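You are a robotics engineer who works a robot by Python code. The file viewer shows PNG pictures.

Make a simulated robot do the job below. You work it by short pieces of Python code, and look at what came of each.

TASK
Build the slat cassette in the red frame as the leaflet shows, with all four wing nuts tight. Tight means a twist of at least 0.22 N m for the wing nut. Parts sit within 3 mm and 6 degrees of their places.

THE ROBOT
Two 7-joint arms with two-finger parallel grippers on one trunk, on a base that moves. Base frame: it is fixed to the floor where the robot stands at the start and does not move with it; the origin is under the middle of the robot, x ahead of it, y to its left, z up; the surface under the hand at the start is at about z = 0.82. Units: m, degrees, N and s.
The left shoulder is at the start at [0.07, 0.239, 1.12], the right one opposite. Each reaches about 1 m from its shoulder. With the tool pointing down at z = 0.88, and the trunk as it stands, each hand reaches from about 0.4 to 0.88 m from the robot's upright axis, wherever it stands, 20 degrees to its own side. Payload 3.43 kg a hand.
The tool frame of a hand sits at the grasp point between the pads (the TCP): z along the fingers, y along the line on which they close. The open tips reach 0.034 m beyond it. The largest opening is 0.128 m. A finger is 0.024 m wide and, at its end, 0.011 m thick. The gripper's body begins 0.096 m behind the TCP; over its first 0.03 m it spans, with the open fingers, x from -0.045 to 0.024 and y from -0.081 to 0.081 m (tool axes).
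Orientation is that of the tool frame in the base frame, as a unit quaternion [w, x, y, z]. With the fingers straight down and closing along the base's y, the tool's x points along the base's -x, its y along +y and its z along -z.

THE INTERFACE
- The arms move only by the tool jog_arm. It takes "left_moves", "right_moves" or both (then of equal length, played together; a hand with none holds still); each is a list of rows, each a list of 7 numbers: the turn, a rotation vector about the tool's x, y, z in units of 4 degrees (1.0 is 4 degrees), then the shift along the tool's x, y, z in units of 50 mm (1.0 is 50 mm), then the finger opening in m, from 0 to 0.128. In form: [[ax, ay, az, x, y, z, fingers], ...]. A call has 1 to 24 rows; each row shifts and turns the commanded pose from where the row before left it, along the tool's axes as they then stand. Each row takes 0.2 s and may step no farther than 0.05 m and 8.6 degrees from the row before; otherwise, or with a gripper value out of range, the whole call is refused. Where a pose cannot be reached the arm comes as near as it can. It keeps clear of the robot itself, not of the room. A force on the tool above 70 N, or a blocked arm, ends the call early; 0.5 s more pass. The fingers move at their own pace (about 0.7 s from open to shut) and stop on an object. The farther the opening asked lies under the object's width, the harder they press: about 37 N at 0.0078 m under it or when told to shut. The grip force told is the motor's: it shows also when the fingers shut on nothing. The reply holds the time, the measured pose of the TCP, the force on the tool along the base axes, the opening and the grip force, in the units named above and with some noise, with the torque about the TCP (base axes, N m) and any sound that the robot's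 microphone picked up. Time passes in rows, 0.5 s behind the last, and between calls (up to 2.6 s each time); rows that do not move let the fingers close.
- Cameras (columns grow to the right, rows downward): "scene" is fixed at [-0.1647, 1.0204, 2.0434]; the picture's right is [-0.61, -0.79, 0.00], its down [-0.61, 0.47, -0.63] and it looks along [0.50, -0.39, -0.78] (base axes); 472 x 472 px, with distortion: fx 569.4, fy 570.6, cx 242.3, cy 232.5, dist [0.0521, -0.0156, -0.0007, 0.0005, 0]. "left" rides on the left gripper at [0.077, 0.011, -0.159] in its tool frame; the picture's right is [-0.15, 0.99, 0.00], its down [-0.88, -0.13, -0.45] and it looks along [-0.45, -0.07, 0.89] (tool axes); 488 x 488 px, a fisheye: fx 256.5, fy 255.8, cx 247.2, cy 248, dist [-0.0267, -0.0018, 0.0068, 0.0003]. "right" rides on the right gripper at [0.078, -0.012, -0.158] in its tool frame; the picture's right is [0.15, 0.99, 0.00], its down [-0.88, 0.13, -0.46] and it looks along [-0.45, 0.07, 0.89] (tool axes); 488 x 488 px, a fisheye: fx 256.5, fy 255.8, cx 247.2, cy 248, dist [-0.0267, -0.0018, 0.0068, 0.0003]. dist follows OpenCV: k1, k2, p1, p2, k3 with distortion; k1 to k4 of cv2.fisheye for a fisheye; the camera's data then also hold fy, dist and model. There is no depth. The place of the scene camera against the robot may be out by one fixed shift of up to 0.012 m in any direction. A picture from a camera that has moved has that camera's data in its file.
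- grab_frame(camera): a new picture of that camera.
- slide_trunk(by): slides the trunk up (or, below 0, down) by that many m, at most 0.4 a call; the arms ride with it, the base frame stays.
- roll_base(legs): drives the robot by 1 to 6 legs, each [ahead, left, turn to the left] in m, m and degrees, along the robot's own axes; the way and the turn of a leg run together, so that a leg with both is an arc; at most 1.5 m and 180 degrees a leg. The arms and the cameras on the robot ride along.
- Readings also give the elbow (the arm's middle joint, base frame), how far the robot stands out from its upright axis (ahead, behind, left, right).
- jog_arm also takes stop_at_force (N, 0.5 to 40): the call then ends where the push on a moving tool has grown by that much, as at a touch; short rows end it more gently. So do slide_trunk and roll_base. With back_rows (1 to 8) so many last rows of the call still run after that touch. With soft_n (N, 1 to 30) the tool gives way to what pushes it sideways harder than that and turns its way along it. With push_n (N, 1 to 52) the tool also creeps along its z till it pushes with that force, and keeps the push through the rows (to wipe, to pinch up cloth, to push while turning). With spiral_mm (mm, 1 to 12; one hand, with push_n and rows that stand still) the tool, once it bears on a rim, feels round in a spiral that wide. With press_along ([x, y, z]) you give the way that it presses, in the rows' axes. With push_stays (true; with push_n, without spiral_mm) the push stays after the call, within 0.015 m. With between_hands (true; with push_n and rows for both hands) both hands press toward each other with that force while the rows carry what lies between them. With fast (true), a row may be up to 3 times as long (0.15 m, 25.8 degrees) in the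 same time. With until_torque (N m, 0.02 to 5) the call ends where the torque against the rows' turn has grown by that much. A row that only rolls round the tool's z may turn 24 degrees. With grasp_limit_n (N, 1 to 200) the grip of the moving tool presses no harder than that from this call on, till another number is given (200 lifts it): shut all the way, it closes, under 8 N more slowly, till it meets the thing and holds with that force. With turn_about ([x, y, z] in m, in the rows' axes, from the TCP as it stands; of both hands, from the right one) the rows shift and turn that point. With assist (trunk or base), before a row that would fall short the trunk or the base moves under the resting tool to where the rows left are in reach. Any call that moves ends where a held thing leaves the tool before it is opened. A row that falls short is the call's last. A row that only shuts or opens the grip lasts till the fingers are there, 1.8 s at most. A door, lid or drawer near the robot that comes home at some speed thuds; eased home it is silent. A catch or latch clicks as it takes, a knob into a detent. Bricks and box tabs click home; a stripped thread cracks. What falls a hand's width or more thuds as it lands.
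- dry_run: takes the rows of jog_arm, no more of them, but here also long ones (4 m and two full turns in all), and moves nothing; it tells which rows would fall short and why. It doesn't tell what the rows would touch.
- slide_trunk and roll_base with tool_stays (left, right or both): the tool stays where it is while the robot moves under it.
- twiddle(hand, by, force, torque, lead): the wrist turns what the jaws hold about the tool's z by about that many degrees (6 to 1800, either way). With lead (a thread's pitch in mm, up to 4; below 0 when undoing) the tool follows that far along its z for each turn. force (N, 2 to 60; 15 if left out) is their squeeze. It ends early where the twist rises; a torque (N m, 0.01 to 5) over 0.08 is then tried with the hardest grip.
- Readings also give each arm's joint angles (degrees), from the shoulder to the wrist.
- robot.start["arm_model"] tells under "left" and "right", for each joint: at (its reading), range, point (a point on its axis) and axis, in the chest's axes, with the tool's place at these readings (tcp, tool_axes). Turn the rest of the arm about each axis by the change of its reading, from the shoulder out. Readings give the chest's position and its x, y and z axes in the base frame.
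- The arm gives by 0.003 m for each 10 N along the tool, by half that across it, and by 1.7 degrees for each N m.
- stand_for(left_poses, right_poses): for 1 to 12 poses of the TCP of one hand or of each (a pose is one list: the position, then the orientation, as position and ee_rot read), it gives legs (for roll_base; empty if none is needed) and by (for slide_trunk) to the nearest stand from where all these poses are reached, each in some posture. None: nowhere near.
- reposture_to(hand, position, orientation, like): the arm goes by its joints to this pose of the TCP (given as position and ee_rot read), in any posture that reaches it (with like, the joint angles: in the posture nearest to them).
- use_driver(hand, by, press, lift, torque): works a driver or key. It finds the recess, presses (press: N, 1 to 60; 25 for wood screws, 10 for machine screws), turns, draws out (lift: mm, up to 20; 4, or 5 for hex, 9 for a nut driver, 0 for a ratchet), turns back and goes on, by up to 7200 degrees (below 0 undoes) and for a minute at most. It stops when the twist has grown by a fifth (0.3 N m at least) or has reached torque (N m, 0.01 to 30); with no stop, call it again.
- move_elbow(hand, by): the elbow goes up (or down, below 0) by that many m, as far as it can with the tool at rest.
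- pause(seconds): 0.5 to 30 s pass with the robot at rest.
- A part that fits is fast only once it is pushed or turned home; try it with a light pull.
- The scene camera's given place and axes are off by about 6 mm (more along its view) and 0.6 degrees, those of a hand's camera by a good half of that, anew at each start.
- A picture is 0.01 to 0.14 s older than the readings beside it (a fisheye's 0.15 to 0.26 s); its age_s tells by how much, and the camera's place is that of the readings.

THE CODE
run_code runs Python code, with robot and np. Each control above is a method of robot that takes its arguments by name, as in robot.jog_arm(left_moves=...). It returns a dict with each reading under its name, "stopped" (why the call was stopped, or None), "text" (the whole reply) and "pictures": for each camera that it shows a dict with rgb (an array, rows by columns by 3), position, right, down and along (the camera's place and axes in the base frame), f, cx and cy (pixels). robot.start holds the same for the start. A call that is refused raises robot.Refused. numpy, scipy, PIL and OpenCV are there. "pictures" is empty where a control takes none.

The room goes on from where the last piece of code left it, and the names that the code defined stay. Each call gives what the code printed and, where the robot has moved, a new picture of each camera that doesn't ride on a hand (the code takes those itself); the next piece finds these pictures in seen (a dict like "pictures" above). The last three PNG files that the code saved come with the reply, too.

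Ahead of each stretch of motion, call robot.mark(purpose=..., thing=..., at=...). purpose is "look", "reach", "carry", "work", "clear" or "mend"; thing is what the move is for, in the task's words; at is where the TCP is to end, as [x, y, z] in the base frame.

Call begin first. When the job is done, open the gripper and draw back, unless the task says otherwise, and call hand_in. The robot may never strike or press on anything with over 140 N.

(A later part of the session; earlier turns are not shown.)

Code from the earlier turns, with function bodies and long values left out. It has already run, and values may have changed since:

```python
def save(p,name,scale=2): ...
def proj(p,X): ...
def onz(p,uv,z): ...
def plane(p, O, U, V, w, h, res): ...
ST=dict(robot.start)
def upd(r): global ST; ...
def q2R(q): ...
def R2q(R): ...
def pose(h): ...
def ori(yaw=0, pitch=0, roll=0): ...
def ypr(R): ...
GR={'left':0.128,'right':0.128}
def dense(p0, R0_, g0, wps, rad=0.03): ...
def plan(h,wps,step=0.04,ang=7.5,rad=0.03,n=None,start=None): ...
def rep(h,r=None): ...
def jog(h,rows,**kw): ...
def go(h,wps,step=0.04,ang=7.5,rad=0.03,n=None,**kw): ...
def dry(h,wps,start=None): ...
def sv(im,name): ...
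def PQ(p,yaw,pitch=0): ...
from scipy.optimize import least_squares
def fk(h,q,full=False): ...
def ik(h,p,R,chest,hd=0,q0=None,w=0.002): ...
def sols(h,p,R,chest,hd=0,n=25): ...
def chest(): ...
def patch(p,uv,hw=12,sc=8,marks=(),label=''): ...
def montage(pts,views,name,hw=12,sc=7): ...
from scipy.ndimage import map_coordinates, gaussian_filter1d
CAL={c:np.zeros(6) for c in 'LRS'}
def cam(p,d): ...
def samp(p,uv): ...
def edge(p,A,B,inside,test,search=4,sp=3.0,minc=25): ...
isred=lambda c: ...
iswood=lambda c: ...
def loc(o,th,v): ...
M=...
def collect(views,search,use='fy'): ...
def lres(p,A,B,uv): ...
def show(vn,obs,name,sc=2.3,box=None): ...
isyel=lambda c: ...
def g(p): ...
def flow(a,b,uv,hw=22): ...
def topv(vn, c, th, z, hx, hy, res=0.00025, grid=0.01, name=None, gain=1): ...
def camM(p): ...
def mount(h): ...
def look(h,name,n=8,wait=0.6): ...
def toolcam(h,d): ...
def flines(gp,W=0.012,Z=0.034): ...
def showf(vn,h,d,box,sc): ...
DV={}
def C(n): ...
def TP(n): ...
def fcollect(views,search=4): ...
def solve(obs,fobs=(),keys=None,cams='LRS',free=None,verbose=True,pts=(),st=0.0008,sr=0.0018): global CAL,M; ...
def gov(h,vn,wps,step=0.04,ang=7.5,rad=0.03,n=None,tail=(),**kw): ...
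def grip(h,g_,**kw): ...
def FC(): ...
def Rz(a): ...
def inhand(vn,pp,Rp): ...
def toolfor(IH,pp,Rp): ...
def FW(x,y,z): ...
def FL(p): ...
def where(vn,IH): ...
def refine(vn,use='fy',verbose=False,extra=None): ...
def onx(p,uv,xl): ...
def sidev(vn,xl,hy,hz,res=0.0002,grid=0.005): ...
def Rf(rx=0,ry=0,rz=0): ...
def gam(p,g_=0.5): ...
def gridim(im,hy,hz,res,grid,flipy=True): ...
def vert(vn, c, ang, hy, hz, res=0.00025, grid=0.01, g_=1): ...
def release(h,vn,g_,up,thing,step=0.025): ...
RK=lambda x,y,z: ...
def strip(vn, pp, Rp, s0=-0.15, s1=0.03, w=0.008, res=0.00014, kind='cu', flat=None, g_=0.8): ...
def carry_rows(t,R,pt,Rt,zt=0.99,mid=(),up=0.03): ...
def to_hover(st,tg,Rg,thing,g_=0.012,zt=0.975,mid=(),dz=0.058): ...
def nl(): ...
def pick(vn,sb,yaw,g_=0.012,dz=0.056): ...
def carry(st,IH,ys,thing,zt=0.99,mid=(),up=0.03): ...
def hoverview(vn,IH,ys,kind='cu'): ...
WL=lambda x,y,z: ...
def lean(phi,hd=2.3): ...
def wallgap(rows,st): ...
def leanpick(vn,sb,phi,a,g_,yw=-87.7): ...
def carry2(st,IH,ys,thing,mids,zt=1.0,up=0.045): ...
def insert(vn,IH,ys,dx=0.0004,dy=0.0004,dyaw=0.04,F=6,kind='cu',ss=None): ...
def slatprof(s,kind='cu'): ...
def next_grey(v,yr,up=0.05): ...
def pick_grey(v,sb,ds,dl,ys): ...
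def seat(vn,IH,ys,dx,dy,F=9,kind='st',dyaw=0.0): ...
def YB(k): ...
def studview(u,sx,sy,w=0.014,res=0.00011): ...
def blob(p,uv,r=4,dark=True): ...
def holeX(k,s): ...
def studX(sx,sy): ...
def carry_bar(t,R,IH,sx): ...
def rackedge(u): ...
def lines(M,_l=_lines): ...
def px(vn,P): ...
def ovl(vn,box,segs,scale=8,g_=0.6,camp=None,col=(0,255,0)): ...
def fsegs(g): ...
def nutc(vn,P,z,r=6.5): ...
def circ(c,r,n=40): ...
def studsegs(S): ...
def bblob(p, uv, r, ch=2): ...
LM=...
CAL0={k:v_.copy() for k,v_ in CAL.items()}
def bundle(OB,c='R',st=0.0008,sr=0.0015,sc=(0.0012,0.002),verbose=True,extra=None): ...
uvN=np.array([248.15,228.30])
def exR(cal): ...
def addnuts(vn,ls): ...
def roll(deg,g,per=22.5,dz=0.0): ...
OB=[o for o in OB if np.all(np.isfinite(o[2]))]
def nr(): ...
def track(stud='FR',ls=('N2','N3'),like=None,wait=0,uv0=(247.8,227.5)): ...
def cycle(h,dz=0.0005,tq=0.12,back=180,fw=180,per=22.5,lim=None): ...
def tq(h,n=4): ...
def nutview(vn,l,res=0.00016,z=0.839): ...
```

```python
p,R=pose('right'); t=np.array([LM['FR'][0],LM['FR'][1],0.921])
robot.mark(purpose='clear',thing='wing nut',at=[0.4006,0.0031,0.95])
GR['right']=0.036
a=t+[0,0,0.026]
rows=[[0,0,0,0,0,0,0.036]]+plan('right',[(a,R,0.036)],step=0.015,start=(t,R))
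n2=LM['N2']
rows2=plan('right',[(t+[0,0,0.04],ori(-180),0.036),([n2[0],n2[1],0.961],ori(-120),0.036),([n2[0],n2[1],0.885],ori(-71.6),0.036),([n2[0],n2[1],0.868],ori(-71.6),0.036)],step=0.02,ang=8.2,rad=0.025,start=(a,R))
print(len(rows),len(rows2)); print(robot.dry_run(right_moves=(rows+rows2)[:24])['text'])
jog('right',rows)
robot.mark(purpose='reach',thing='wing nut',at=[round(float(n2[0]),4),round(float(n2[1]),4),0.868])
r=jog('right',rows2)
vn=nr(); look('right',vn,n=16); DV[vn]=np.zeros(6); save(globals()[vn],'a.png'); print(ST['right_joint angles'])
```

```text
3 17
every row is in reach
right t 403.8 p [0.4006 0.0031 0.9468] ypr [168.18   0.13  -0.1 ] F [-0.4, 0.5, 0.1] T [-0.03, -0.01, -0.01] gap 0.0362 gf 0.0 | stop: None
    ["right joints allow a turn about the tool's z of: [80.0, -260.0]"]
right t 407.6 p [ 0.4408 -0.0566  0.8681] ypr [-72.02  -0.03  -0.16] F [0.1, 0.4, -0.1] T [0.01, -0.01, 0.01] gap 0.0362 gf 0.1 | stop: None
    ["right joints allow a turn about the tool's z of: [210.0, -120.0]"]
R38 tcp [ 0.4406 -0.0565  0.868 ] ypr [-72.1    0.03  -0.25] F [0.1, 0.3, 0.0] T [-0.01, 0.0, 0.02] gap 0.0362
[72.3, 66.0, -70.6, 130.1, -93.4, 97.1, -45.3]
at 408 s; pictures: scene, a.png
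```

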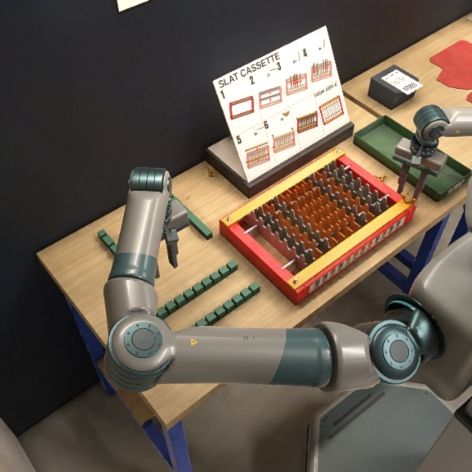

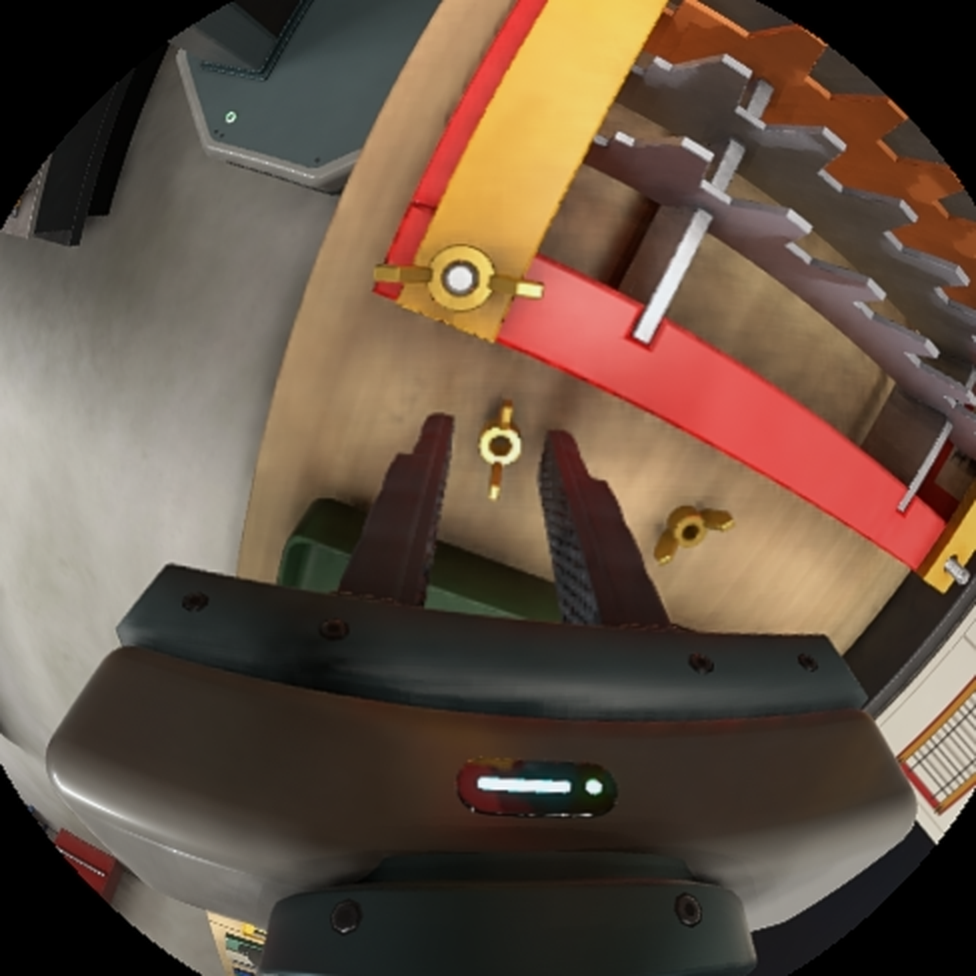

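```python
p=globals()[vn]
OB.append((vn,'FR',bblob(p,(229.8,138.8),7.5),0.3)); addnuts(vn,['N2','N3']); bundle(OB,extra=exR,verbose=False)
t,R=TP(vn); c,uv=nutc(vn,LM['N2'],0.8299,r=7.5); print(t,ypr(R),c,'in tool',R.inv().apply(c-t))
SFL=LM['FL']
def rolltest(h,P,yaws,start=None,via=None):
    st=start or pose(h); wps=list(via or [])+[(P,ori(yaws[0]),0)]
    rows=plan(h,wps,step=0.2,ang=40,start=st)+roll(yaws[0]-yaws[1],0,per=30)
    print(len(rows),robot.dry_run(**{h+'_moves':rows})['text'])
for y0 in (85,100,110):
    rolltest('right',[SFL[0],SFL[1],0.93],(y0,y0-310),start=(t,R),via=[(t+[0,0,0.1],ori(-40),0),([SFL[0],SFL[1],0.97],ori(y0-10),0)])
```

```text
R38 N2 [0.5 0.8 0. ]
R38 N3 [0.5 0.6 0. ]
[ 0.44137504 -0.05589015  0.86976618] [-72.08  -0.03  -0.24] [ 0.44219299 -0.05659801  0.8299    ] in tool [-0.00094541  0.0007271   0.03986301]
16 every row is in reach
17 every row is in reach
17 right hand would fall short: row 6 (row 6: joint 7 at its end (1 is at the shoulder); short by 0.01 m and 4.0 degrees; another posture of the arm reaches the last pose; with assist the robot looks for a place from which the rows are in reach)
at 408 s; pictures: scene
```

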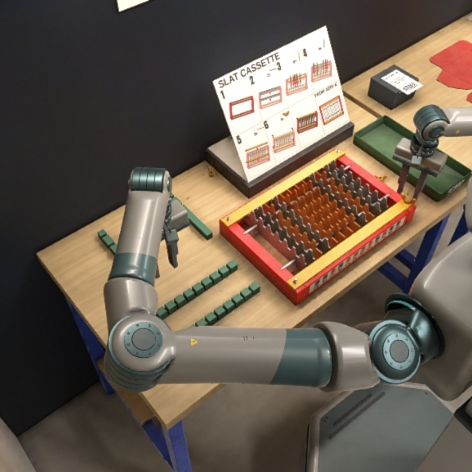

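```python
Rg=ori(-71.8); tg=np.array([c[0],c[1],0.8556])-Rg.apply([-0.0002,-0.0002,0])
robot.mark(purpose='reach',thing='wing nut',at=[round(float(x),4) for x in tg])
r=gov('right',vn,[(tg+[0,0,0.006],Rg,0.036),(tg,Rg,0.03)],step=0.006,rad=0.003,stop_at_force=4)
if not r['stopped']: jog('right',[[0,0,0,0,0,0,0]],grasp_limit_n=200)
v2=nr(); look('right',v2,n=16,wait=0); DV[v2]=DV[vn].copy(); p=globals()[v2]
OB.append((v2,'FR',bblob(p,proj(C(v2),LM['FR'])[0],8.5),0.3)); addnuts(v2,['N3']); bundle(OB,extra=exR,verbose=False)
t,R=TP(v2); c3,uv=nutc(v2,LM['N2'],0.8299,r=8); IHN=R.inv().apply(np.array([c3[0],c3[1],M['z0']])-t); print(t,ypr(R),uv,'IHN',IHN)
sv(np.hstack([ovl('R23',(210,185,290,270),[],scale=7,g_=0.8),ovl(v2,(210,185,290,270),[],scale=7,g_=0.8)]),'b.png')
```

```text
right t 409.6 p [ 0.4431 -0.0571  0.8555] ypr [-71.86   0.03   0.16] F [-0.7, -0.9, -0.7] T [0.03, 0.04, -0.01] gap 0.0296 gf 0.1 | stop: None
    ["right joints allow a turn about the tool's z of: [220.0, -120.0]"]
right t 410.2 p [ 0.4427 -0.0571  0.8555] ypr [-71.86   0.09   0.07] F [-0.5, 0.2, -0.2] T [0.01, 0.01, -0.04] gap 0.0169 gf 36.7 | stop: None
    ["right joints allow a turn about the tool's z of: [220.0, -120.0]"]
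R39 tcp [ 0.4427 -0.0571  0.8555] ypr [-71.89  -0.05   0.11] F [-0.5, 0.2, -0.2] T [0.01, 0.01, -0.04] gap 0.0169
R39 N3 [ 1.2 -0.4  0. ]
[ 0.44273277 -0.0564701   0.85597004] [-71.9   -0.13   0.1 ] [248.27634704 227.91164127] IHN [-0.00033341 -0.0007619   0.03728427]
at 410 s; pictures: scene, b.png
```

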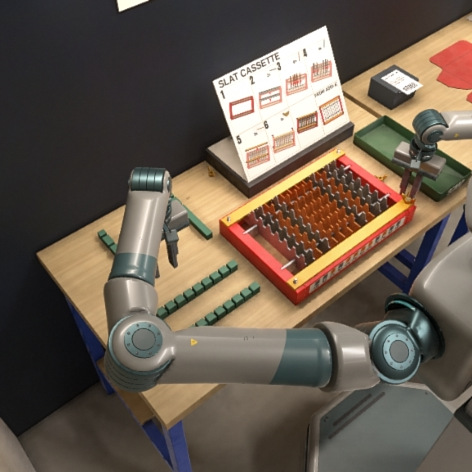

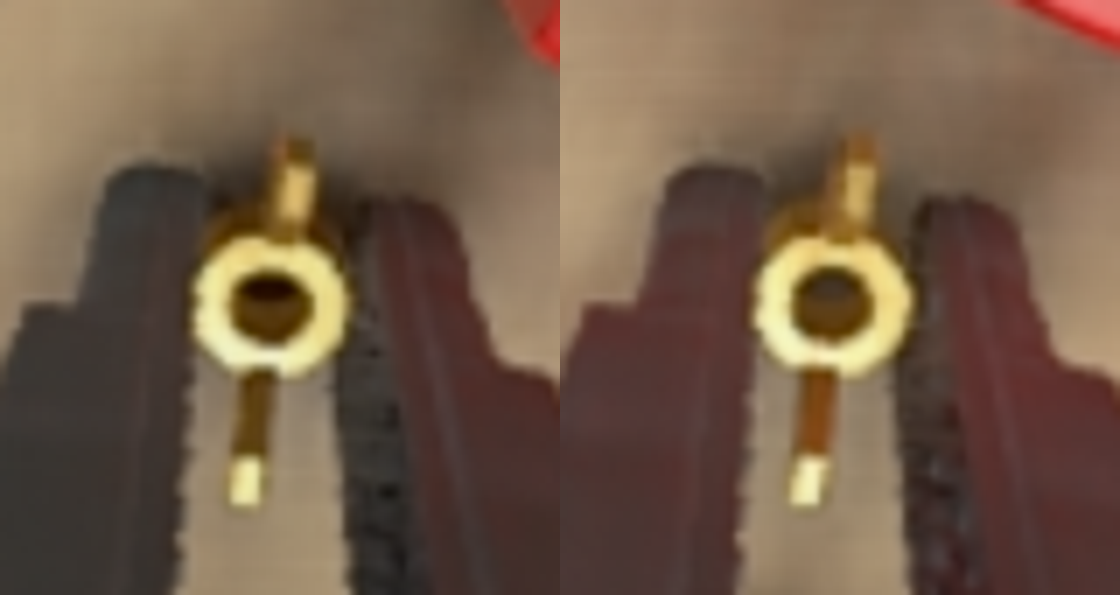

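```python
print(onz(toolcam('right',CAL['R']),uv,0.0261), onz(toolcam('right',CAL['R']),uvN,0.0248), np.round((CAL['R']-CAL0['R'])*1e3,2))
hv=np.array([SFL[0],SFL[1],0.964])
robot.mark(purpose='carry',thing='wing nut',at=[round(float(x),4) for x in hv])
wps=[(t+[0,0,0.02],R,0),(t+[0,0,0.122],ori(-48),0),([SFL[0],SFL[1]-0.02,0.978],ori(84),0),(hv,ori(90),0)]
rows=plan('right',wps,step=0.04,ang=8.2,rad=0.04,start=(t,R)); print(len(rows))
r=jog('right',rows)
print(ST['right_joint angles'],ST['right_elbow'])
vn=nr(); look('right',vn,n=16); DV[vn]=np.zeros(6); save(globals()[vn],'a.png')
sv(ovl(vn,(220,180,280,250),studsegs(LM['FL']),scale=13,camp=C(vn),g_=0.9),'b.png')
vl=nl(); look('left',vl,n=16,wait=0)
```

```text
[[-0.00032081 -0.00073982  0.0261    ]] [[-0.00011885 -0.00087635  0.0248    ]] [-0.59 -0.4   1.51 -1.63 -0.98 -2.3 ]
22
right t 415.3 p [0.381  0.4231 0.9608] ypr [90.    0.08 -0.24] F [-0.6, 0.0, -0.9] T [-0.01, 0.03, -0.03] gap 0.0169 gf 36.8 | stop: None
    ["right joints allow a turn about the tool's z of: [350.0, -10.0]"]
[94.5, -4.1, -81.1, 109.7, -83.3, 96.6, -155.6] [0.4825, 0.1036, 1.157]
R40 tcp [0.381  0.4232 0.9608] ypr [89.98 -0.03 -0.17] F [0.1, -0.3, 0.2] T [-0.03, -0.01, 0.01] gap 0.0169
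L70 tcp [0.5417 0.6911 1.0216] ypr [-0.19 -0.07  0.02] F [0.3, 0.5, -0.8] T [0.01, -0.06, 0.0] gap 0.0366
at 416 s; pictures: scene, a.png, b.png
```

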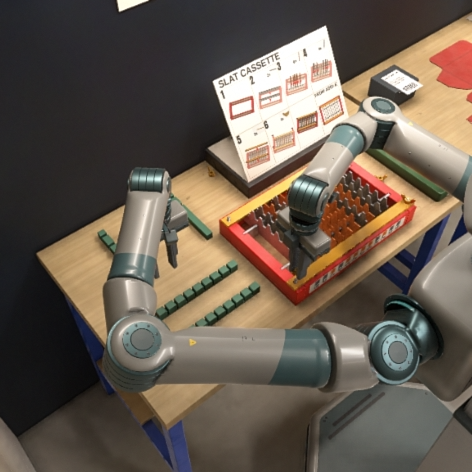

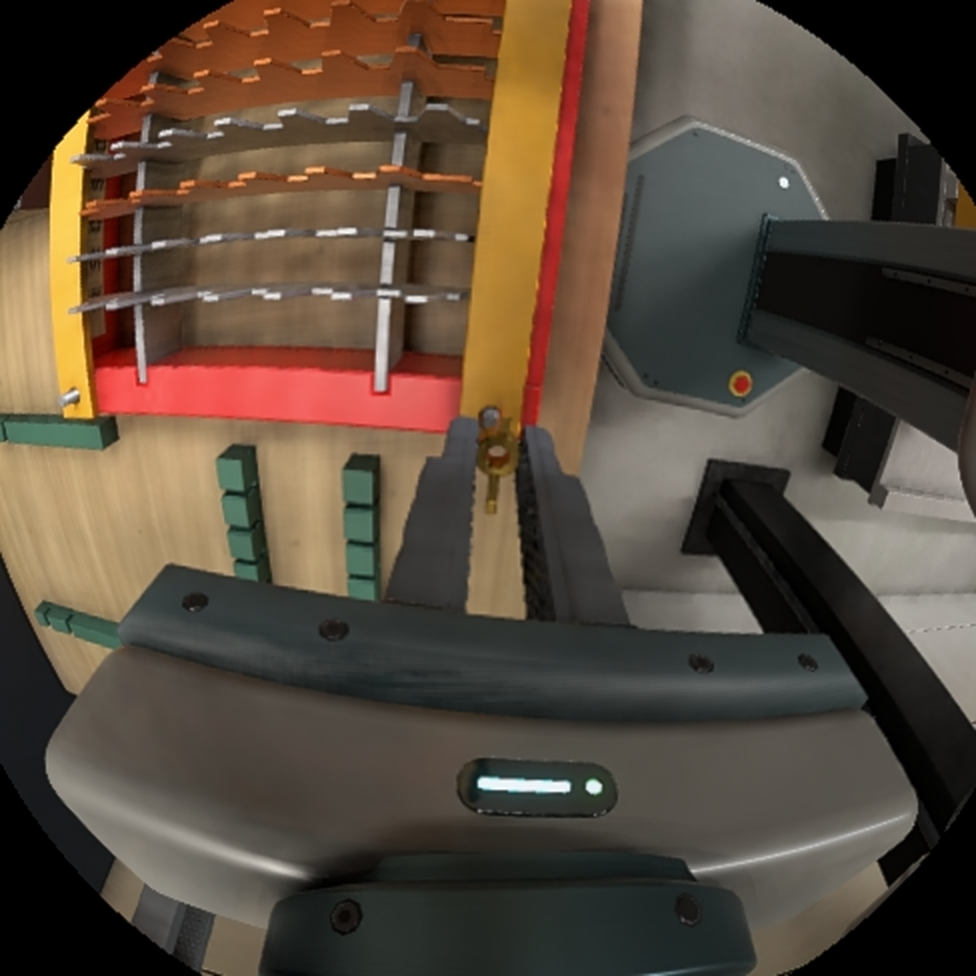

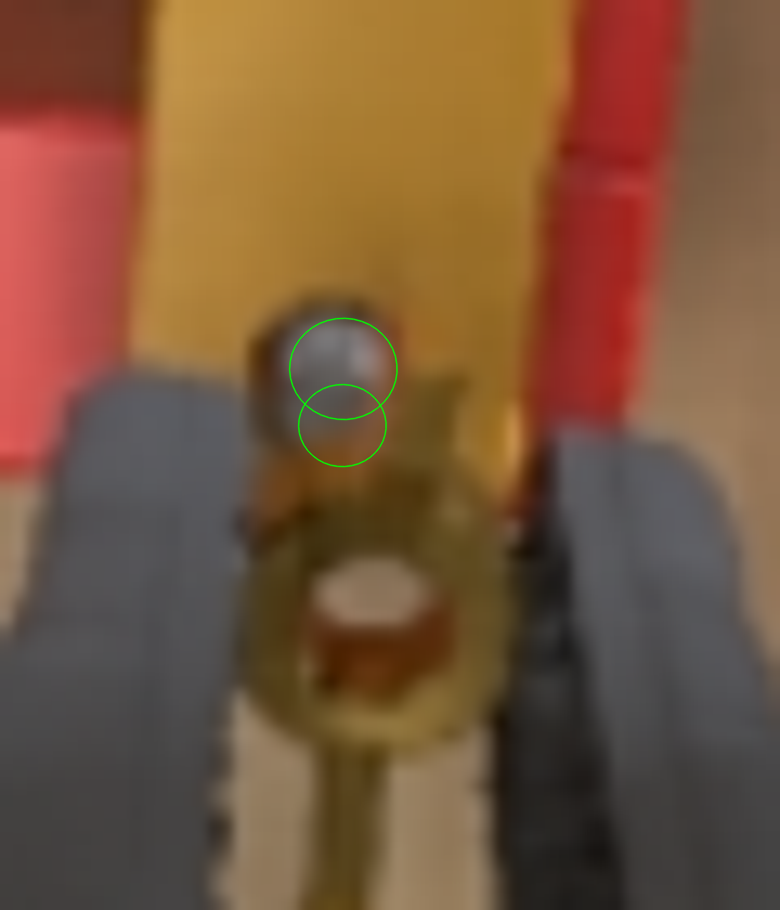

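```python
bundle(OB,extra=exR,verbose=True)
ims=[]
for v_ in ['R38','R39']:
    uv=[o[2] for o in OB if o[0]==v_ and o[1]=='FR'][0]; u=np.round(uv).astype(int); print(v_,uv)
    ims.append(ovl(v_,(u[0]-20,u[1]-20,u[0]+20,u[1]+20),studsegs(LM['FR'])[:1],scale=9,camp=C(v_),g_=1))
DV[vl]=np.zeros(6); u=np.round(proj(C(vl),LM['FL'])[0]).astype(int); print(u)
ims.append(ovl(vl,(u[0]-28,u[1]-20,u[0]+12,u[1]+20),studsegs(LM['FL']),scale=9,camp=C(vl),g_=1))
sv(np.hstack(ims),'a.png')
sv(ovl(vn,(232,195,262,235),[],scale=24,g_=0.6),'b.png')
```

```text
cal [-0.59 -0.4   1.51 -1.63 -0.98 -2.3 ]
{'FR': [400.5, 3.1, 897.1], 'N1': [384.3, -59.2, 829.8], 'N2': [442.3, -56.6, 829.8], 'N3': [543.2, -54.7, 829.2], 'RR': [662.1, 13.7, 896.4]}
{'R20': [-0.3, -0.5, -0.0, 0.8, -0.5, 0.1], 'R21': [-0.4, 0.2, -0.4, -0.6, -0.3, 0.4], 'R22': [-0.2, -1.3, -0.4, 0.1, -0.0, 0.1], 'R23': [-0.6, 0.1, 0.4, 0.1, -0.9, 0.3], 'R24': [0.7, 0.9, 0.1, -0.5, 0.5, 0.5], 'R25': [0.4, -0.1, 0.2, 0.1, 0.4, 0.3], 'R26': [-0.4, -0.7, -0.1, 0.7, -0.4, 0.4], 'R27': [0.0, 0.3, -0.3, -0.0, -0.2, 0.3], 'R28': [-1.4, 0.2, -0.1, -0.3, -1.0, -0.1], 'R29': [-0.1, 0.0, 0.0, 0.0, -0.1, 0.8], 'R30': [-1.3, -0.3, 0.2, -0.1, -0.8, -1.7], 'R31': [-0.6, 0.4, 0.4, -0.6, -0.3, -1.3], 'R32': [-0.0, -0.5, 0.2, 0.1, 0.1, -0.9], 'R33': [-0.4, 0.2, 0.1, -0.2, -0.2, -0.5], 'R34': [-0.6, -0.5, 0.1, 0.3, -0.4, -0.4], 'R35': [-0.0, 0.5, 0.0, -0.3, -0.0, 0.0], 'R38': [-0.5, 0.5, 0.1, -0.3, -0.2, -0.1], 'R39': [-0.8, -0.3, 0.1, 0.1, -0.8, 0.2]}
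[('R30', 'N3', [-0.4, 0.6]), ('R31', 'N3', [-0.3, 0.5])]
R38 [229.60904564 138.82780579]
R39 [226.56599003 137.83246485]
[ 36 132]
at 416 s; pictures: a.png, b.png
```

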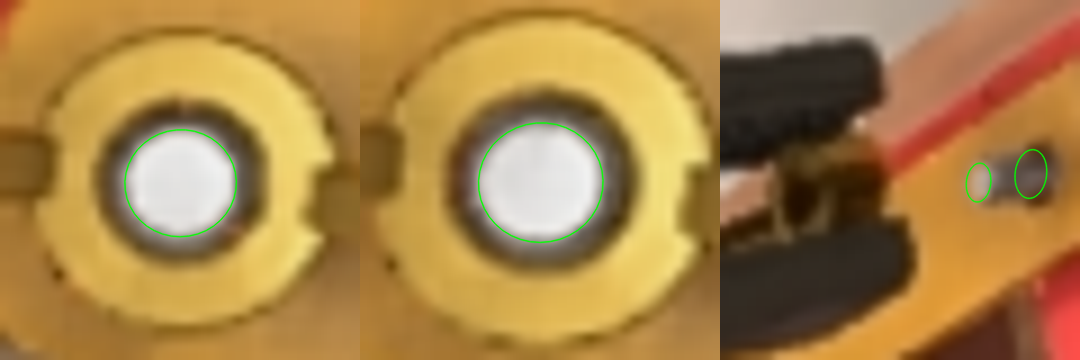

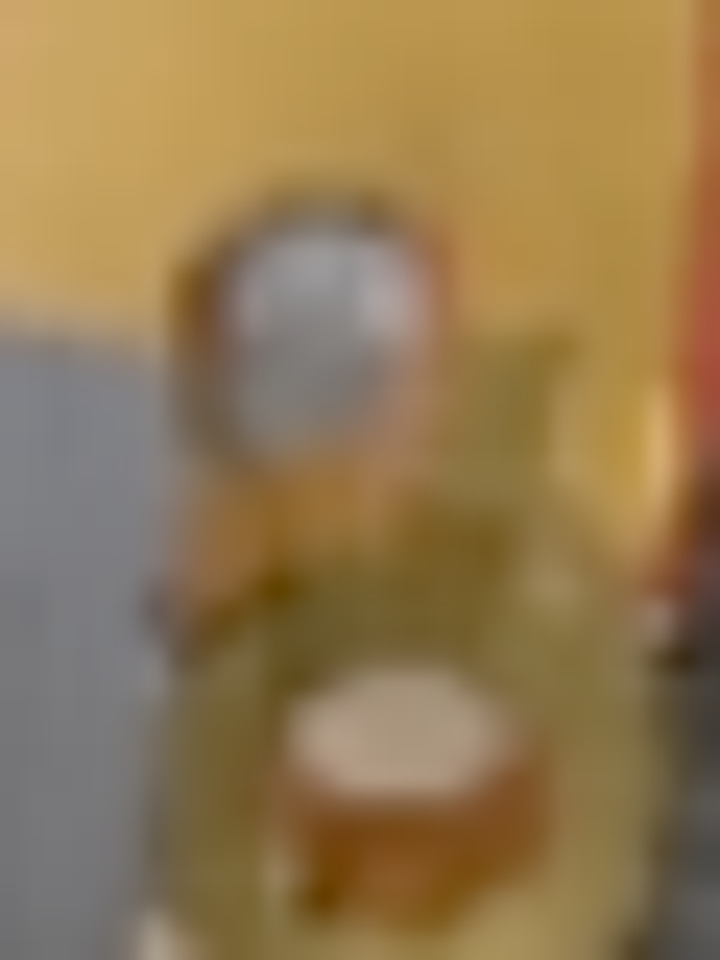

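```python
uvFL=proj(C(vn),LM['FL'])[0]+[-0.9,-0.5]
OB=[o for o in OB if o[0] not in ('R30','R31','R32','R33','R34','R35')]
OB.append((vn,'FL',uvFL,0.4))
bundle(OB,extra=exR,verbose=False); print(np.round((CAL['R']-CAL0['R'])*1e3,2),LM['FL'])
t,R=TP(v2); c3,uv=nutc(v2,LM['N2'],0.8299,r=8); IHN=R.inv().apply(np.array([c3[0],c3[1],M['z0']])-t); print('IHN',IHN)
t,R=TP(vn); print(t,ypr(R)); print('nut bottom - stud',np.round((t+R.apply(IHN)-LM['FL'])*1e3,1))
u=np.round(proj(C(vn),LM['RL'])[0]).astype(int)
a=ovl(vn,(u[0]-15,u[1]-15,u[0]+15,u[1]+15),studsegs(LM['RL']),scale=14,camp=C(vn),g_=1)
Rt=ori(90); tg=LM['FL']+[0,0,0.003]-Rt.apply(IHN)
robot.mark(purpose='carry',thing='wing nut',at=[round(float(x),4) for x in tg])
r=gov('right',vn,[(tg+[0,0,0.010],Rt,0),(tg,Rt,0)],step=0.01,rad=0.005,stop_at_force=3)
v3=nr(); look('right',v3,n=16); DV[v3]=DV[vn].copy()
t,R=TP(v3); print(t,ypr(R)); print('nut bottom - stud',np.round((t+R.apply(IHN)-LM['FL'])*1e3,1))
u=np.round(proj(C(v3),LM['RL'])[0]).astype(int)
b=ovl(v3,(u[0]-15,u[1]-15,u[0]+15,u[1]+15),studsegs(LM['RL']),scale=14,camp=C(v3),g_=1)
sv(np.hstack([a,b]),'a.png')
sv(ovl(v3,(220,190,280,255),studsegs(LM['FL']),scale=14,camp=C(v3),g_=0.7),'b.png')
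```

```text
[-0.67 -0.21  1.63 -1.04  0.45 -1.37] [0.38255497 0.42242569 0.89638625]
IHN [-0.00032176 -0.00054465  0.03711481]
[0.37924781 0.4213823  0.96187551] [90.   -0.1  -0.13]
nut bottom - stud [-2.7 -0.8 28.4]
right t 417.8 p [0.3828 0.4241 0.9363] ypr [89.92  0.   -0.16] F [0.0, 0.3, -0.3] T [-0.02, 0.01, 0.03] gap 0.0169 gf 37.1 | stop: None
    ["right joints allow a turn about the tool's z of: [350.0, -10.0]"]
R41 tcp [0.383  0.4234 0.936 ] ypr [90.    0.   -0.25] F [-0.2, 0.2, 0.3] T [-0.05, -0.03, -0.04] gap 0.0169
[0.38165342 0.42045163 0.93779306] [90.03 -0.07 -0.22]
nut bottom - stud [-0.2 -1.7  4.3]
at 418 s; pictures: scene, a.png, b.png
```

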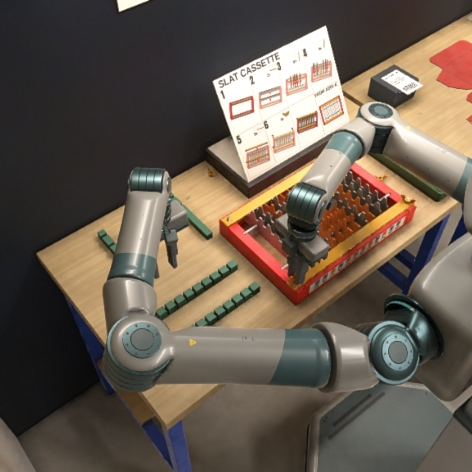

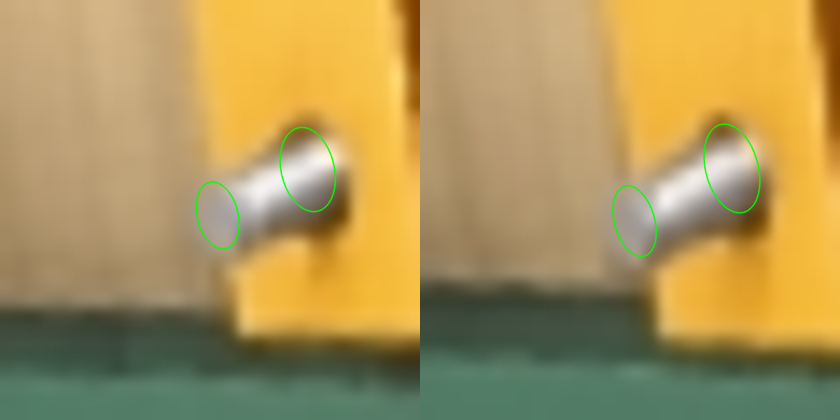

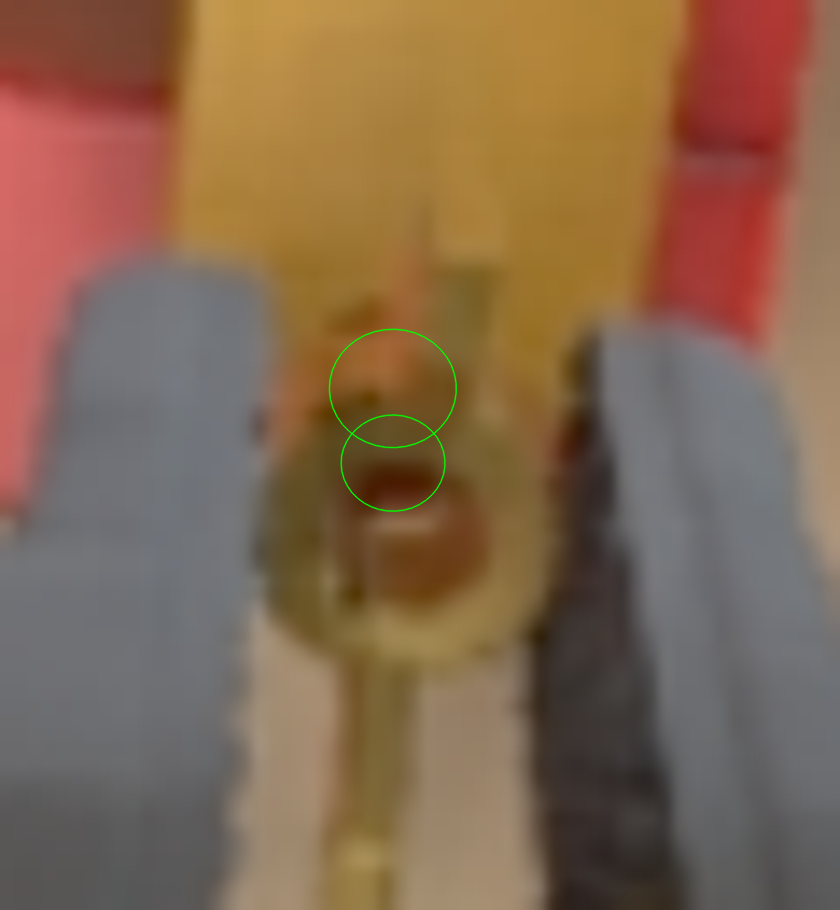

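```python
def relfit(va,vb,pts,half=0.012,res=0.0004,verbose=True):
    # pose of view vb from horizontal patches (world pts) seen in the trusted view va
    pa=C(va); obs=[]
    for it in range(2):
        pb=C(vb); obs=[]
        for P in pts:
            P=np.array(P,float); O=P+[half,half,0]
            A=plane(pa,O,[0,-1,0],[-1,0,0],2*half,2*half,res); B=plane(pb,O,[0,-1,0],[-1,0,0],2*half,2*half,res)
            def nrm(I):
                I=np.log(np.clip(I,4,255)); I=I-I.mean((0,1)); return I/I.std()
            A=nrm(A);B=nrm(B); n=A.shape[0]; m=int(0.004/res)
            yy,xx=np.mgrid[m:n-m,m:n-m].astype(float); At=A[m:n-m,m:n-m]
            def f(d):
                Bs=np.stack([map_coordinates(B[...,k],[yy+d[1],xx+d[0]],order=1) for k in range(3)],-1); Bs=Bs-Bs.mean((0,1)); A0=At-At.mean((0,1))
                return (Bs/Bs.std()-A0/A0.std()).ravel()
            s=least_squares(f,[0.3,0.3],diff_step=None,x_scale=1,jac='3-point'); d=s.x
            Q=P+np.array([-d[1],-d[0],0])*res; obs.append((P,proj(pb,Q)[0]))
            if verbose and it==0: print('  patch',np.round(FL(P)*1e3),np.round((Q-P)[:2]*1e3,2),round(float(np.sqrt(np.mean(s.fun**2))),2))
        p=globals()[vb]; x0=DV[va]
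        def g(x):
            c=cam(cam(p,CAL[vb[0]]),x); return np.concatenate([(proj(c,P)[0]-u)/0.3 for P,u in obs]+[(x-x0)/np.repeat([0.0015,0.002],3)])
        s=least_squares(g,DV[vb],x_scale=1e-3); DV[vb]=s.x
    if verbose: print('  resid px',np.round(s.fun[:2*len(obs)]*0.3,2))
zt=M['zt']
pts=[FW(-0.075,0.205,zt),FW(-0.1164,0.195,zt+0.004),FW(0.075,0.203,zt),FW(0.1314,0.2099,0.8835),FW(-0.151,0.195,zt)]
relfit(vn,v3,pts)
t,R=TP(v3); print(t,ypr(R)); print('nut bottom - stud',np.round((t+R.apply(IHN)-LM['FL'])*1e3,1))
sv(np.vstack([topv(x,FC(),M['fth'],zt,(-0.16,-0.05),(0.12,0.24),res=0.00025) for x in (vn,v3)]),'a.png')
```

```text
patch [-75. 205. 875.] [-0.28 -0.26] 0.3
  patch [-116.  195.  879.] [-0.62 -0.09] 0.31
  patch [ 75. 203. 875.] [ 0.51 -0.19] 0.24
  patch [131. 210. 884.] [0.83 0.12] 0.19
  patch [-151.  195.  875.] [-0.56 -0.35] 0.39
  resid px [-0.05  0.08 -0.12 -0.27  0.08  0.11  0.05 -0.11  0.09  0.19]
[0.38220594 0.42095821 0.93688016] [90.02 -0.06 -0.19]
nut bottom - stud [ 0.3 -1.2  3.4]
at 418 s; pictures: a.png
```

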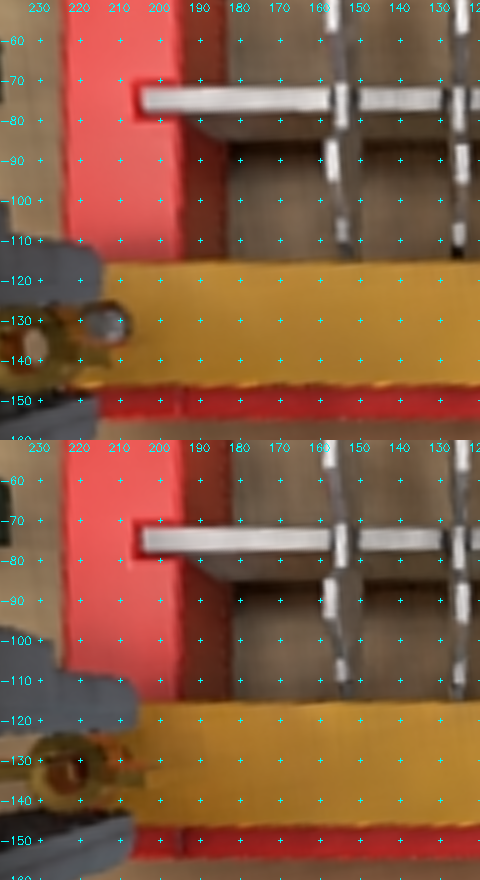

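```python
Rt=ori(90); tg=LM['FL']+[0,-0.0001,0.001]-Rt.apply(IHN)
robot.mark(purpose='carry',thing='wing nut',at=[round(float(x),4) for x in tg-[0,0,0.006]])
r=gov('right',v3,[(tg,Rt,0),(tg-[0,0,0.008],Rt,0)],step=0.0012,rad=0.0005,stop_at_force=3.5)
v4=nr(); look('right',v4,n=12); DV[v4]=DV[v3].copy(); print(ST['right_mean force'])
relfit(vn,v4,pts,verbose=False)
t,R=TP(v4); print(t,ypr(R)); print('nut bottom - stud',np.round((t+R.apply(IHN)-LM['FL'])*1e3,1))
sv(np.hstack([ovl('R26',(220,190,280,255),[],scale=9,g_=0.8),ovl(v4,(220,190,280,255),[],scale=9,g_=0.7)]),'b.png')
```

```text
right t 421.2 p [0.3834 0.4237 0.9274] ypr [89.92  0.08 -0.24] F [0.0, 3.0, -0.5] T [0.05, 0.02, -0.02] gap 0.0169 gf 37.4 | stop: stopped in row 10 (right hand): the force on the tool changed by as much as was asked; the commanded pose now lies on the row's line, as far along as the tool got
    ["right joints allow a turn about the tool's z of: [330.0, -10.0]", "stopped in row 10 (right hand): the force on the tool changed by as much as was asked; the commanded pose now lies on the row's line, as far along as the tool got"]
R42 tcp [0.3834 0.4237 0.9274] ypr [89.95  0.1  -0.13] F [1.1, 3.1, -1.2] T [0.01, 0.01, 0.0] gap 0.0169
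[0.86, 2.78, -0.89]
[0.38235065 0.42279788 0.92627512] [89.86  0.02 -0.07]
nut bottom - stud [ 0.4  0.7 -7.2]
at 422 s; pictures: scene, b.png
```

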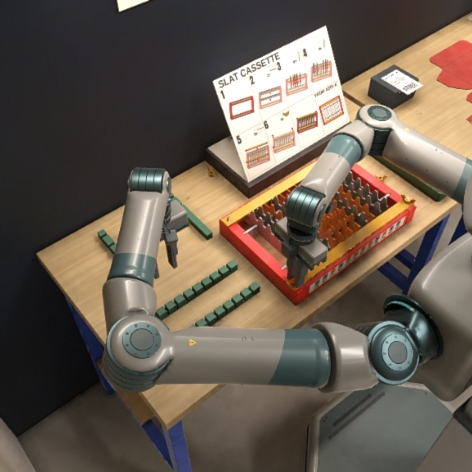

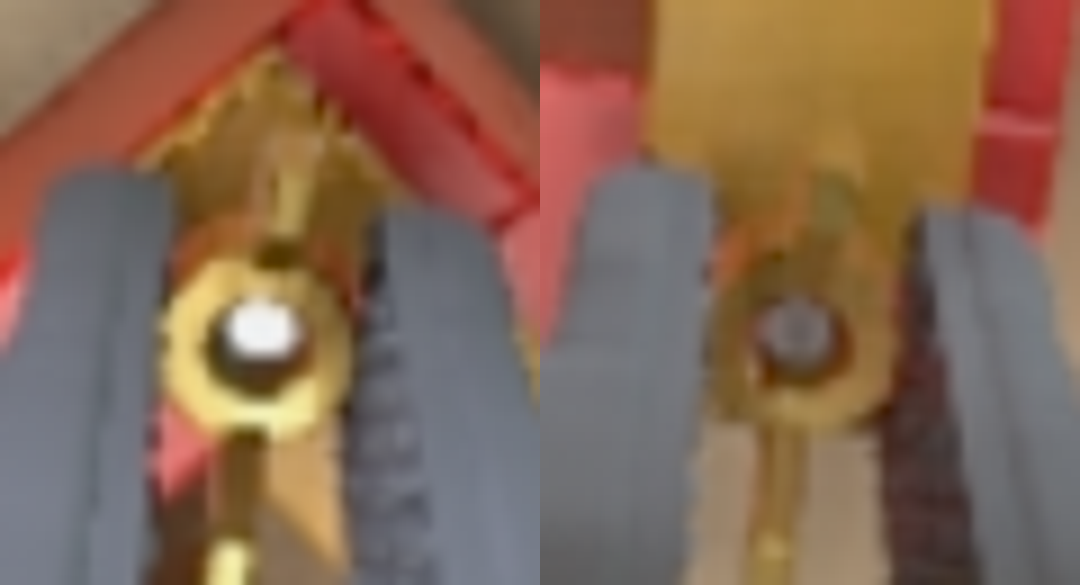

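```python
p,R=pose('right')
sh=R.inv().apply([0.0001,0.0004,0])/0.05
rows=[[0,0,0,*[float(x) for x in sh],0]]+roll(315,0,per=17.5)
robot.mark(purpose='work',thing='wing nut',at=[0.3825,0.4225,0.921])
r=jog('right',rows,push_n=4,until_torque=0.15)
v5=nr(); look('right',v5,n=12,wait=0.5); print(ST['right_mean force'],ST['right_joint angles'])
save(globals()[v5],'a.png')
sv(np.hstack([ovl('R27',(220,190,280,255),[],scale=9,g_=0.8),ovl(v5,(220,190,280,255),[],scale=9,g_=0.7)]),'b.png')
```

```text
right t 426.4 p [0.3829 0.423  0.9244] ypr [135.33   0.32   0.13] F [-2.8, -2.0, 4.0] T [0.0, -0.02, 0.02] gap 0.0169 gf 37.2 | stop: None
    ["right joints allow a turn about the tool's z of: [30.0, -330.0]"]
R43 tcp [0.3829 0.423  0.9244] ypr [135.24   0.26   0.18] F [-2.2, -1.7, 5.1] T [0.04, -0.03, -0.02] gap 0.0169
[-2.13, -1.76, 4.65] [100.4, -3.6, -92.3, 109.7, -81.1, 83.6, 157.3]
at 427 s; pictures: scene, a.png, b.png
```

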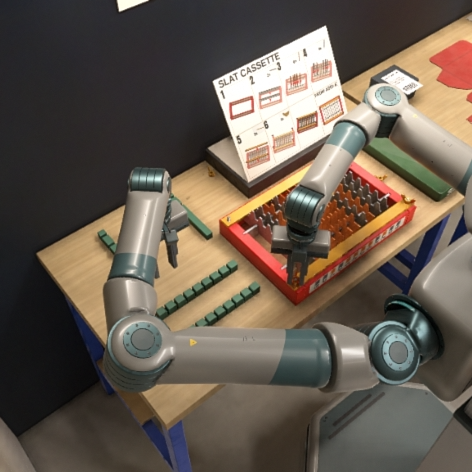

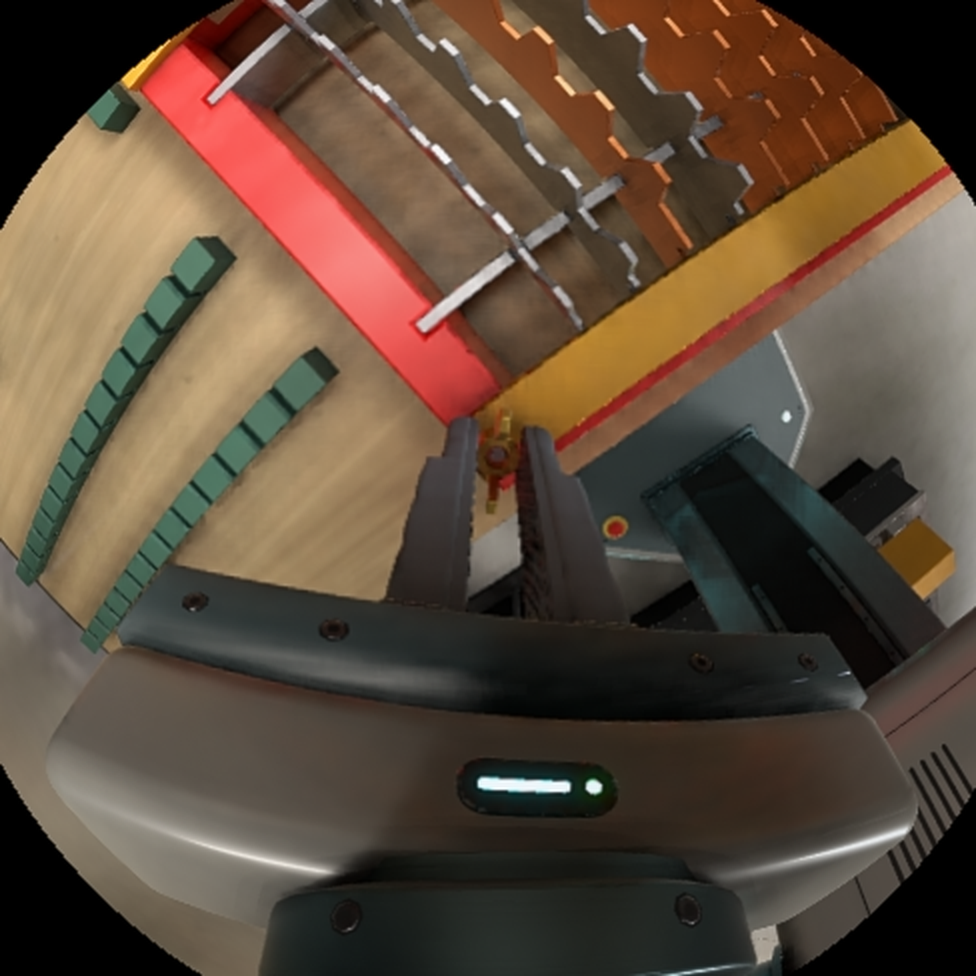

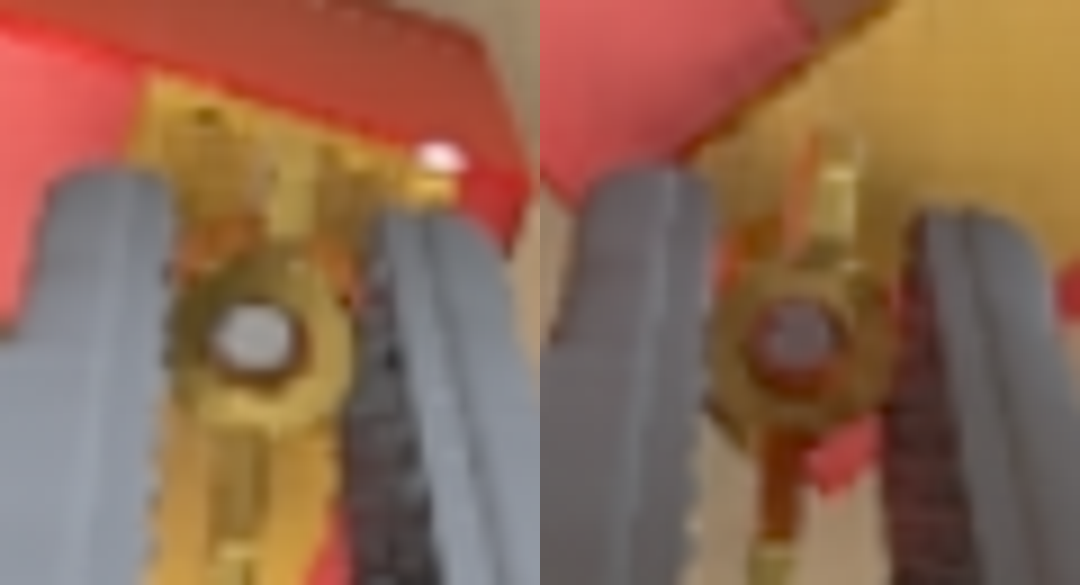

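```python
def relieve(h,F):
    p,R=pose(h); d=np.array([F[0]*0.00015,F[1]*0.00015,F[2]*0.0003]); return [0,0,0,*[float(x) for x in R.inv().apply(d)/0.05],0]
def cycle(h,dz=0.0006,tq=0.12,back=180,fw=180,per=20,lim=None,pre=None):
    kw={} if lim is None else dict(grasp_limit_n=lim)
    jog(h,([pre] if pre else [])+[[0,0,0,0,0,0,0.05]]+roll(-back,0.05)+[[0,0,0,0,0,0,0]],**kw)
    return jog(h,roll(fw,0,per=per,dz=dz),until_torque=tq)
def rep(h,r=None):
    p,R=pose(h)
    print(h,'t',ST['time'],'p',np.round(p,4),'ypr',ypr(R),'F',ST[h+'_force'],'T',ST[h+'_wrist_torque'],'gap',ST[h+'_finger_gap'],'gf',ST[h+'_grip_force'],'| stop:',ST.get('stopped'))
    if r is not None:
        ex=[l for l in r['text'].split('\n') if not any(l.startswith(k) for k in ('time','left_','right_','trunk','robot x','stands','chest','right joints','left joints','stopped in'))]
        if ex: print('   ',ex)
shots=[v5]
for i in range(4):
    r=cycle('right',lim=22 if i==0 else None,pre=relieve('right',ST['right_mean force']) if i==0 else None)
    vv=nr(); look('right',vv,wait=0); shots.append(vv)
    if r['stopped']: break
sv(np.hstack([ovl(x,(228,200,270,262),[],scale=5,g_=0.6) for x in shots]),'b.png')
```

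```text
right t 431.3 p [0.3827 0.4231 0.9245] ypr [-45.03  -0.17  -0.19] F [-2.1, -0.6, -0.5] T [0.02, 0.01, 0.0] gap 0.0168 gf 20.0 | stop: None
right t 433.6 p [0.3834 0.4219 0.9246] ypr [134.72  -0.     0.  ] F [1.0, -2.8, 3.0] T [-0.05, -0.03, 0.03] gap 0.0168 gf 20.6 | stop: None
R44 tcp [0.3834 0.4219 0.9246] ypr [134.86  -0.14  -0.09] F [1.0, -2.8, 3.0] T [-0.05, -0.03, 0.03] gap 0.0168
right t 437.8 p [0.3822 0.4244 0.9244] ypr [-44.67  -0.12  -0.3 ] F [-1.2, -1.0, 0.2] T [0.0, 0.0, 0.0] gap 0.0168 gf 20.7 | stop: None
right t 440.2 p [0.3836 0.4221 0.9221] ypr [134.82  -0.     0.  ] F [1.5, -3.6, -0.4] T [-0.04, -0.06, 0.03] gap 0.0168 gf 21.0 | stop: None
R45 tcp [0.3836 0.4221 0.9221] ypr [134.85   0.04   0.09] F [1.5, -3.6, -0.4] T [-0.04, -0.06, 0.03] gap 0.0168
right t 444.2 p [0.3833 0.4231 0.9241] ypr [-44.92  -0.     0.  ] F [-2.3, -1.1, 0.6] T [0.04, -0.02, 0.0] gap 0.0168 gf 21.0 | stop: None
right t 446.6 p [0.3841 0.4221 0.9217] ypr [134.82   0.11   0.04] F [2.4, -3.7, 0.0] T [0.0, -0.04, -0.01] gap 0.0168 gf 21.0 | stop: None
R46 tcp [0.3841 0.4221 0.9217] ypr [134.76   0.04   0.08] F [2.4, -3.7, 0.0] T [0.0, -0.04, -0.01] gap 0.0168
right t 450.6 p [0.3832 0.4238 0.9223] ypr [-44.82   0.09  -0.21] F [-1.7, -0.7, 0.3] T [0.07, -0.04, -0.04] gap 0.0168 gf 20.6 | stop: None
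right t 453.0 p [0.3832 0.4235 0.9215] ypr [134.72  -0.09   0.21] F [0.2, -3.9, 0.4] T [0.05, -0.05, 0.02] gap 0.0168 gf 20.9 | stop: None
R47 tcp [0.3832 0.4235 0.9215] ypr [134.85  -0.04   0.18] F [0.2, -3.9, 0.4] T [0.05, -0.05, 0.02] gap 0.0168
at 453 s; pictures: scene, b.png
```

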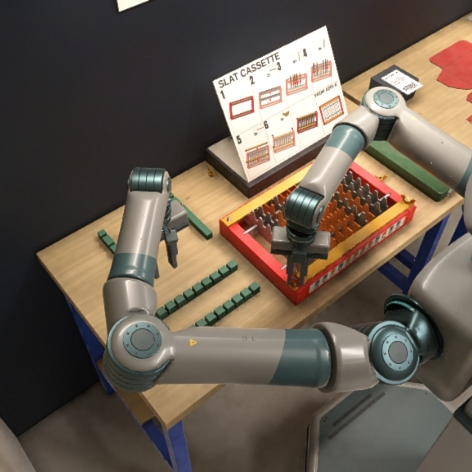

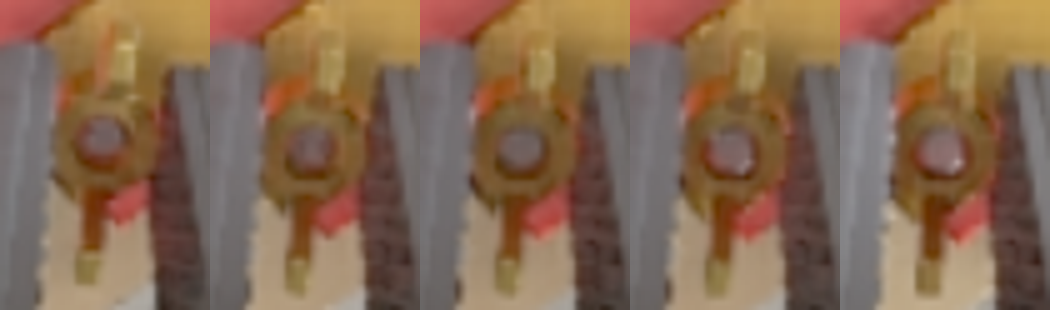

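```python
shots=[shots[-1]]
for i in range(4):
    r=cycle('right',dz=0.0004,per=18,pre=relieve('right',[-0.5,-2.4,0]) if i==0 else None)
    vv=nr(); look('right',vv,wait=0); shots.append(vv)
    if r['stopped']: break
sv(np.hstack([ovl(x,(228,200,270,262),[],scale=5,g_=0.6) for x in shots]),'b.png')
```

```text
right t 457.5 p [0.3823 0.4234 0.9209] ypr [-44.67  -0.11  -0.04] F [-0.4, 1.1, 0.7] T [0.03, -0.04, 0.02] gap 0.0168 gf 21.0 | stop: None
right t 460.0 p [0.3839 0.4221 0.9213] ypr [134.97  -0.06  -0.15] F [3.2, -0.1, -0.9] T [-0.02, -0.05, 0.04] gap 0.0168 gf 20.9 | stop: None
R48 tcp [0.3839 0.4221 0.9213] ypr [135.01  -0.03  -0.03] F [3.2, -0.1, -0.9] T [-0.02, -0.05, 0.04] gap 0.0168
right t 464.4 p [0.3837 0.4224 0.9218] ypr [-44.92  -0.     0.  ] F [1.7, -1.6, 0.2] T [-0.04, 0.0, 0.04] gap 0.0168 gf 20.8 | stop: None
right t 467.0 p [0.3831 0.4234 0.9203] ypr [135.44   0.13   0.3 ] F [-1.9, -0.5, 0.1] T [-0.05, -0.03, 0.04] gap 0.0168 gf 20.8 | stop: None
R49 tcp [0.3831 0.4234 0.9203] ypr [135.38   0.01   0.28] F [-1.9, -0.5, 0.1] T [-0.05, -0.03, 0.04] gap 0.0168
right t 471.0 p [0.3843 0.4232 0.9224] ypr [-44.77  -0.02  -0.26] F [0.0, -2.7, 2.3] T [-0.02, -0.03, 0.04] gap 0.0168 gf 20.5 | stop: None
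right t 472.6 p [0.3826 0.4247 0.9217] ypr [-115.73   -0.      0.  ] F [-0.5, 0.9, -0.2] T [0.02, 0.0, -0.14] gap 0.0169 gf 19.8 | stop: stopped in row 6 (right hand): the torque grew by the amount asked; the commanded pose is now the measured one
R50 tcp [0.3826 0.4247 0.9217] ypr [-115.67   -0.07   -0.15] F [-0.5, 0.9, -0.2] T [0.02, 0.0, -0.14] gap 0.0169
at 473 s; pictures: scene, b.png
```

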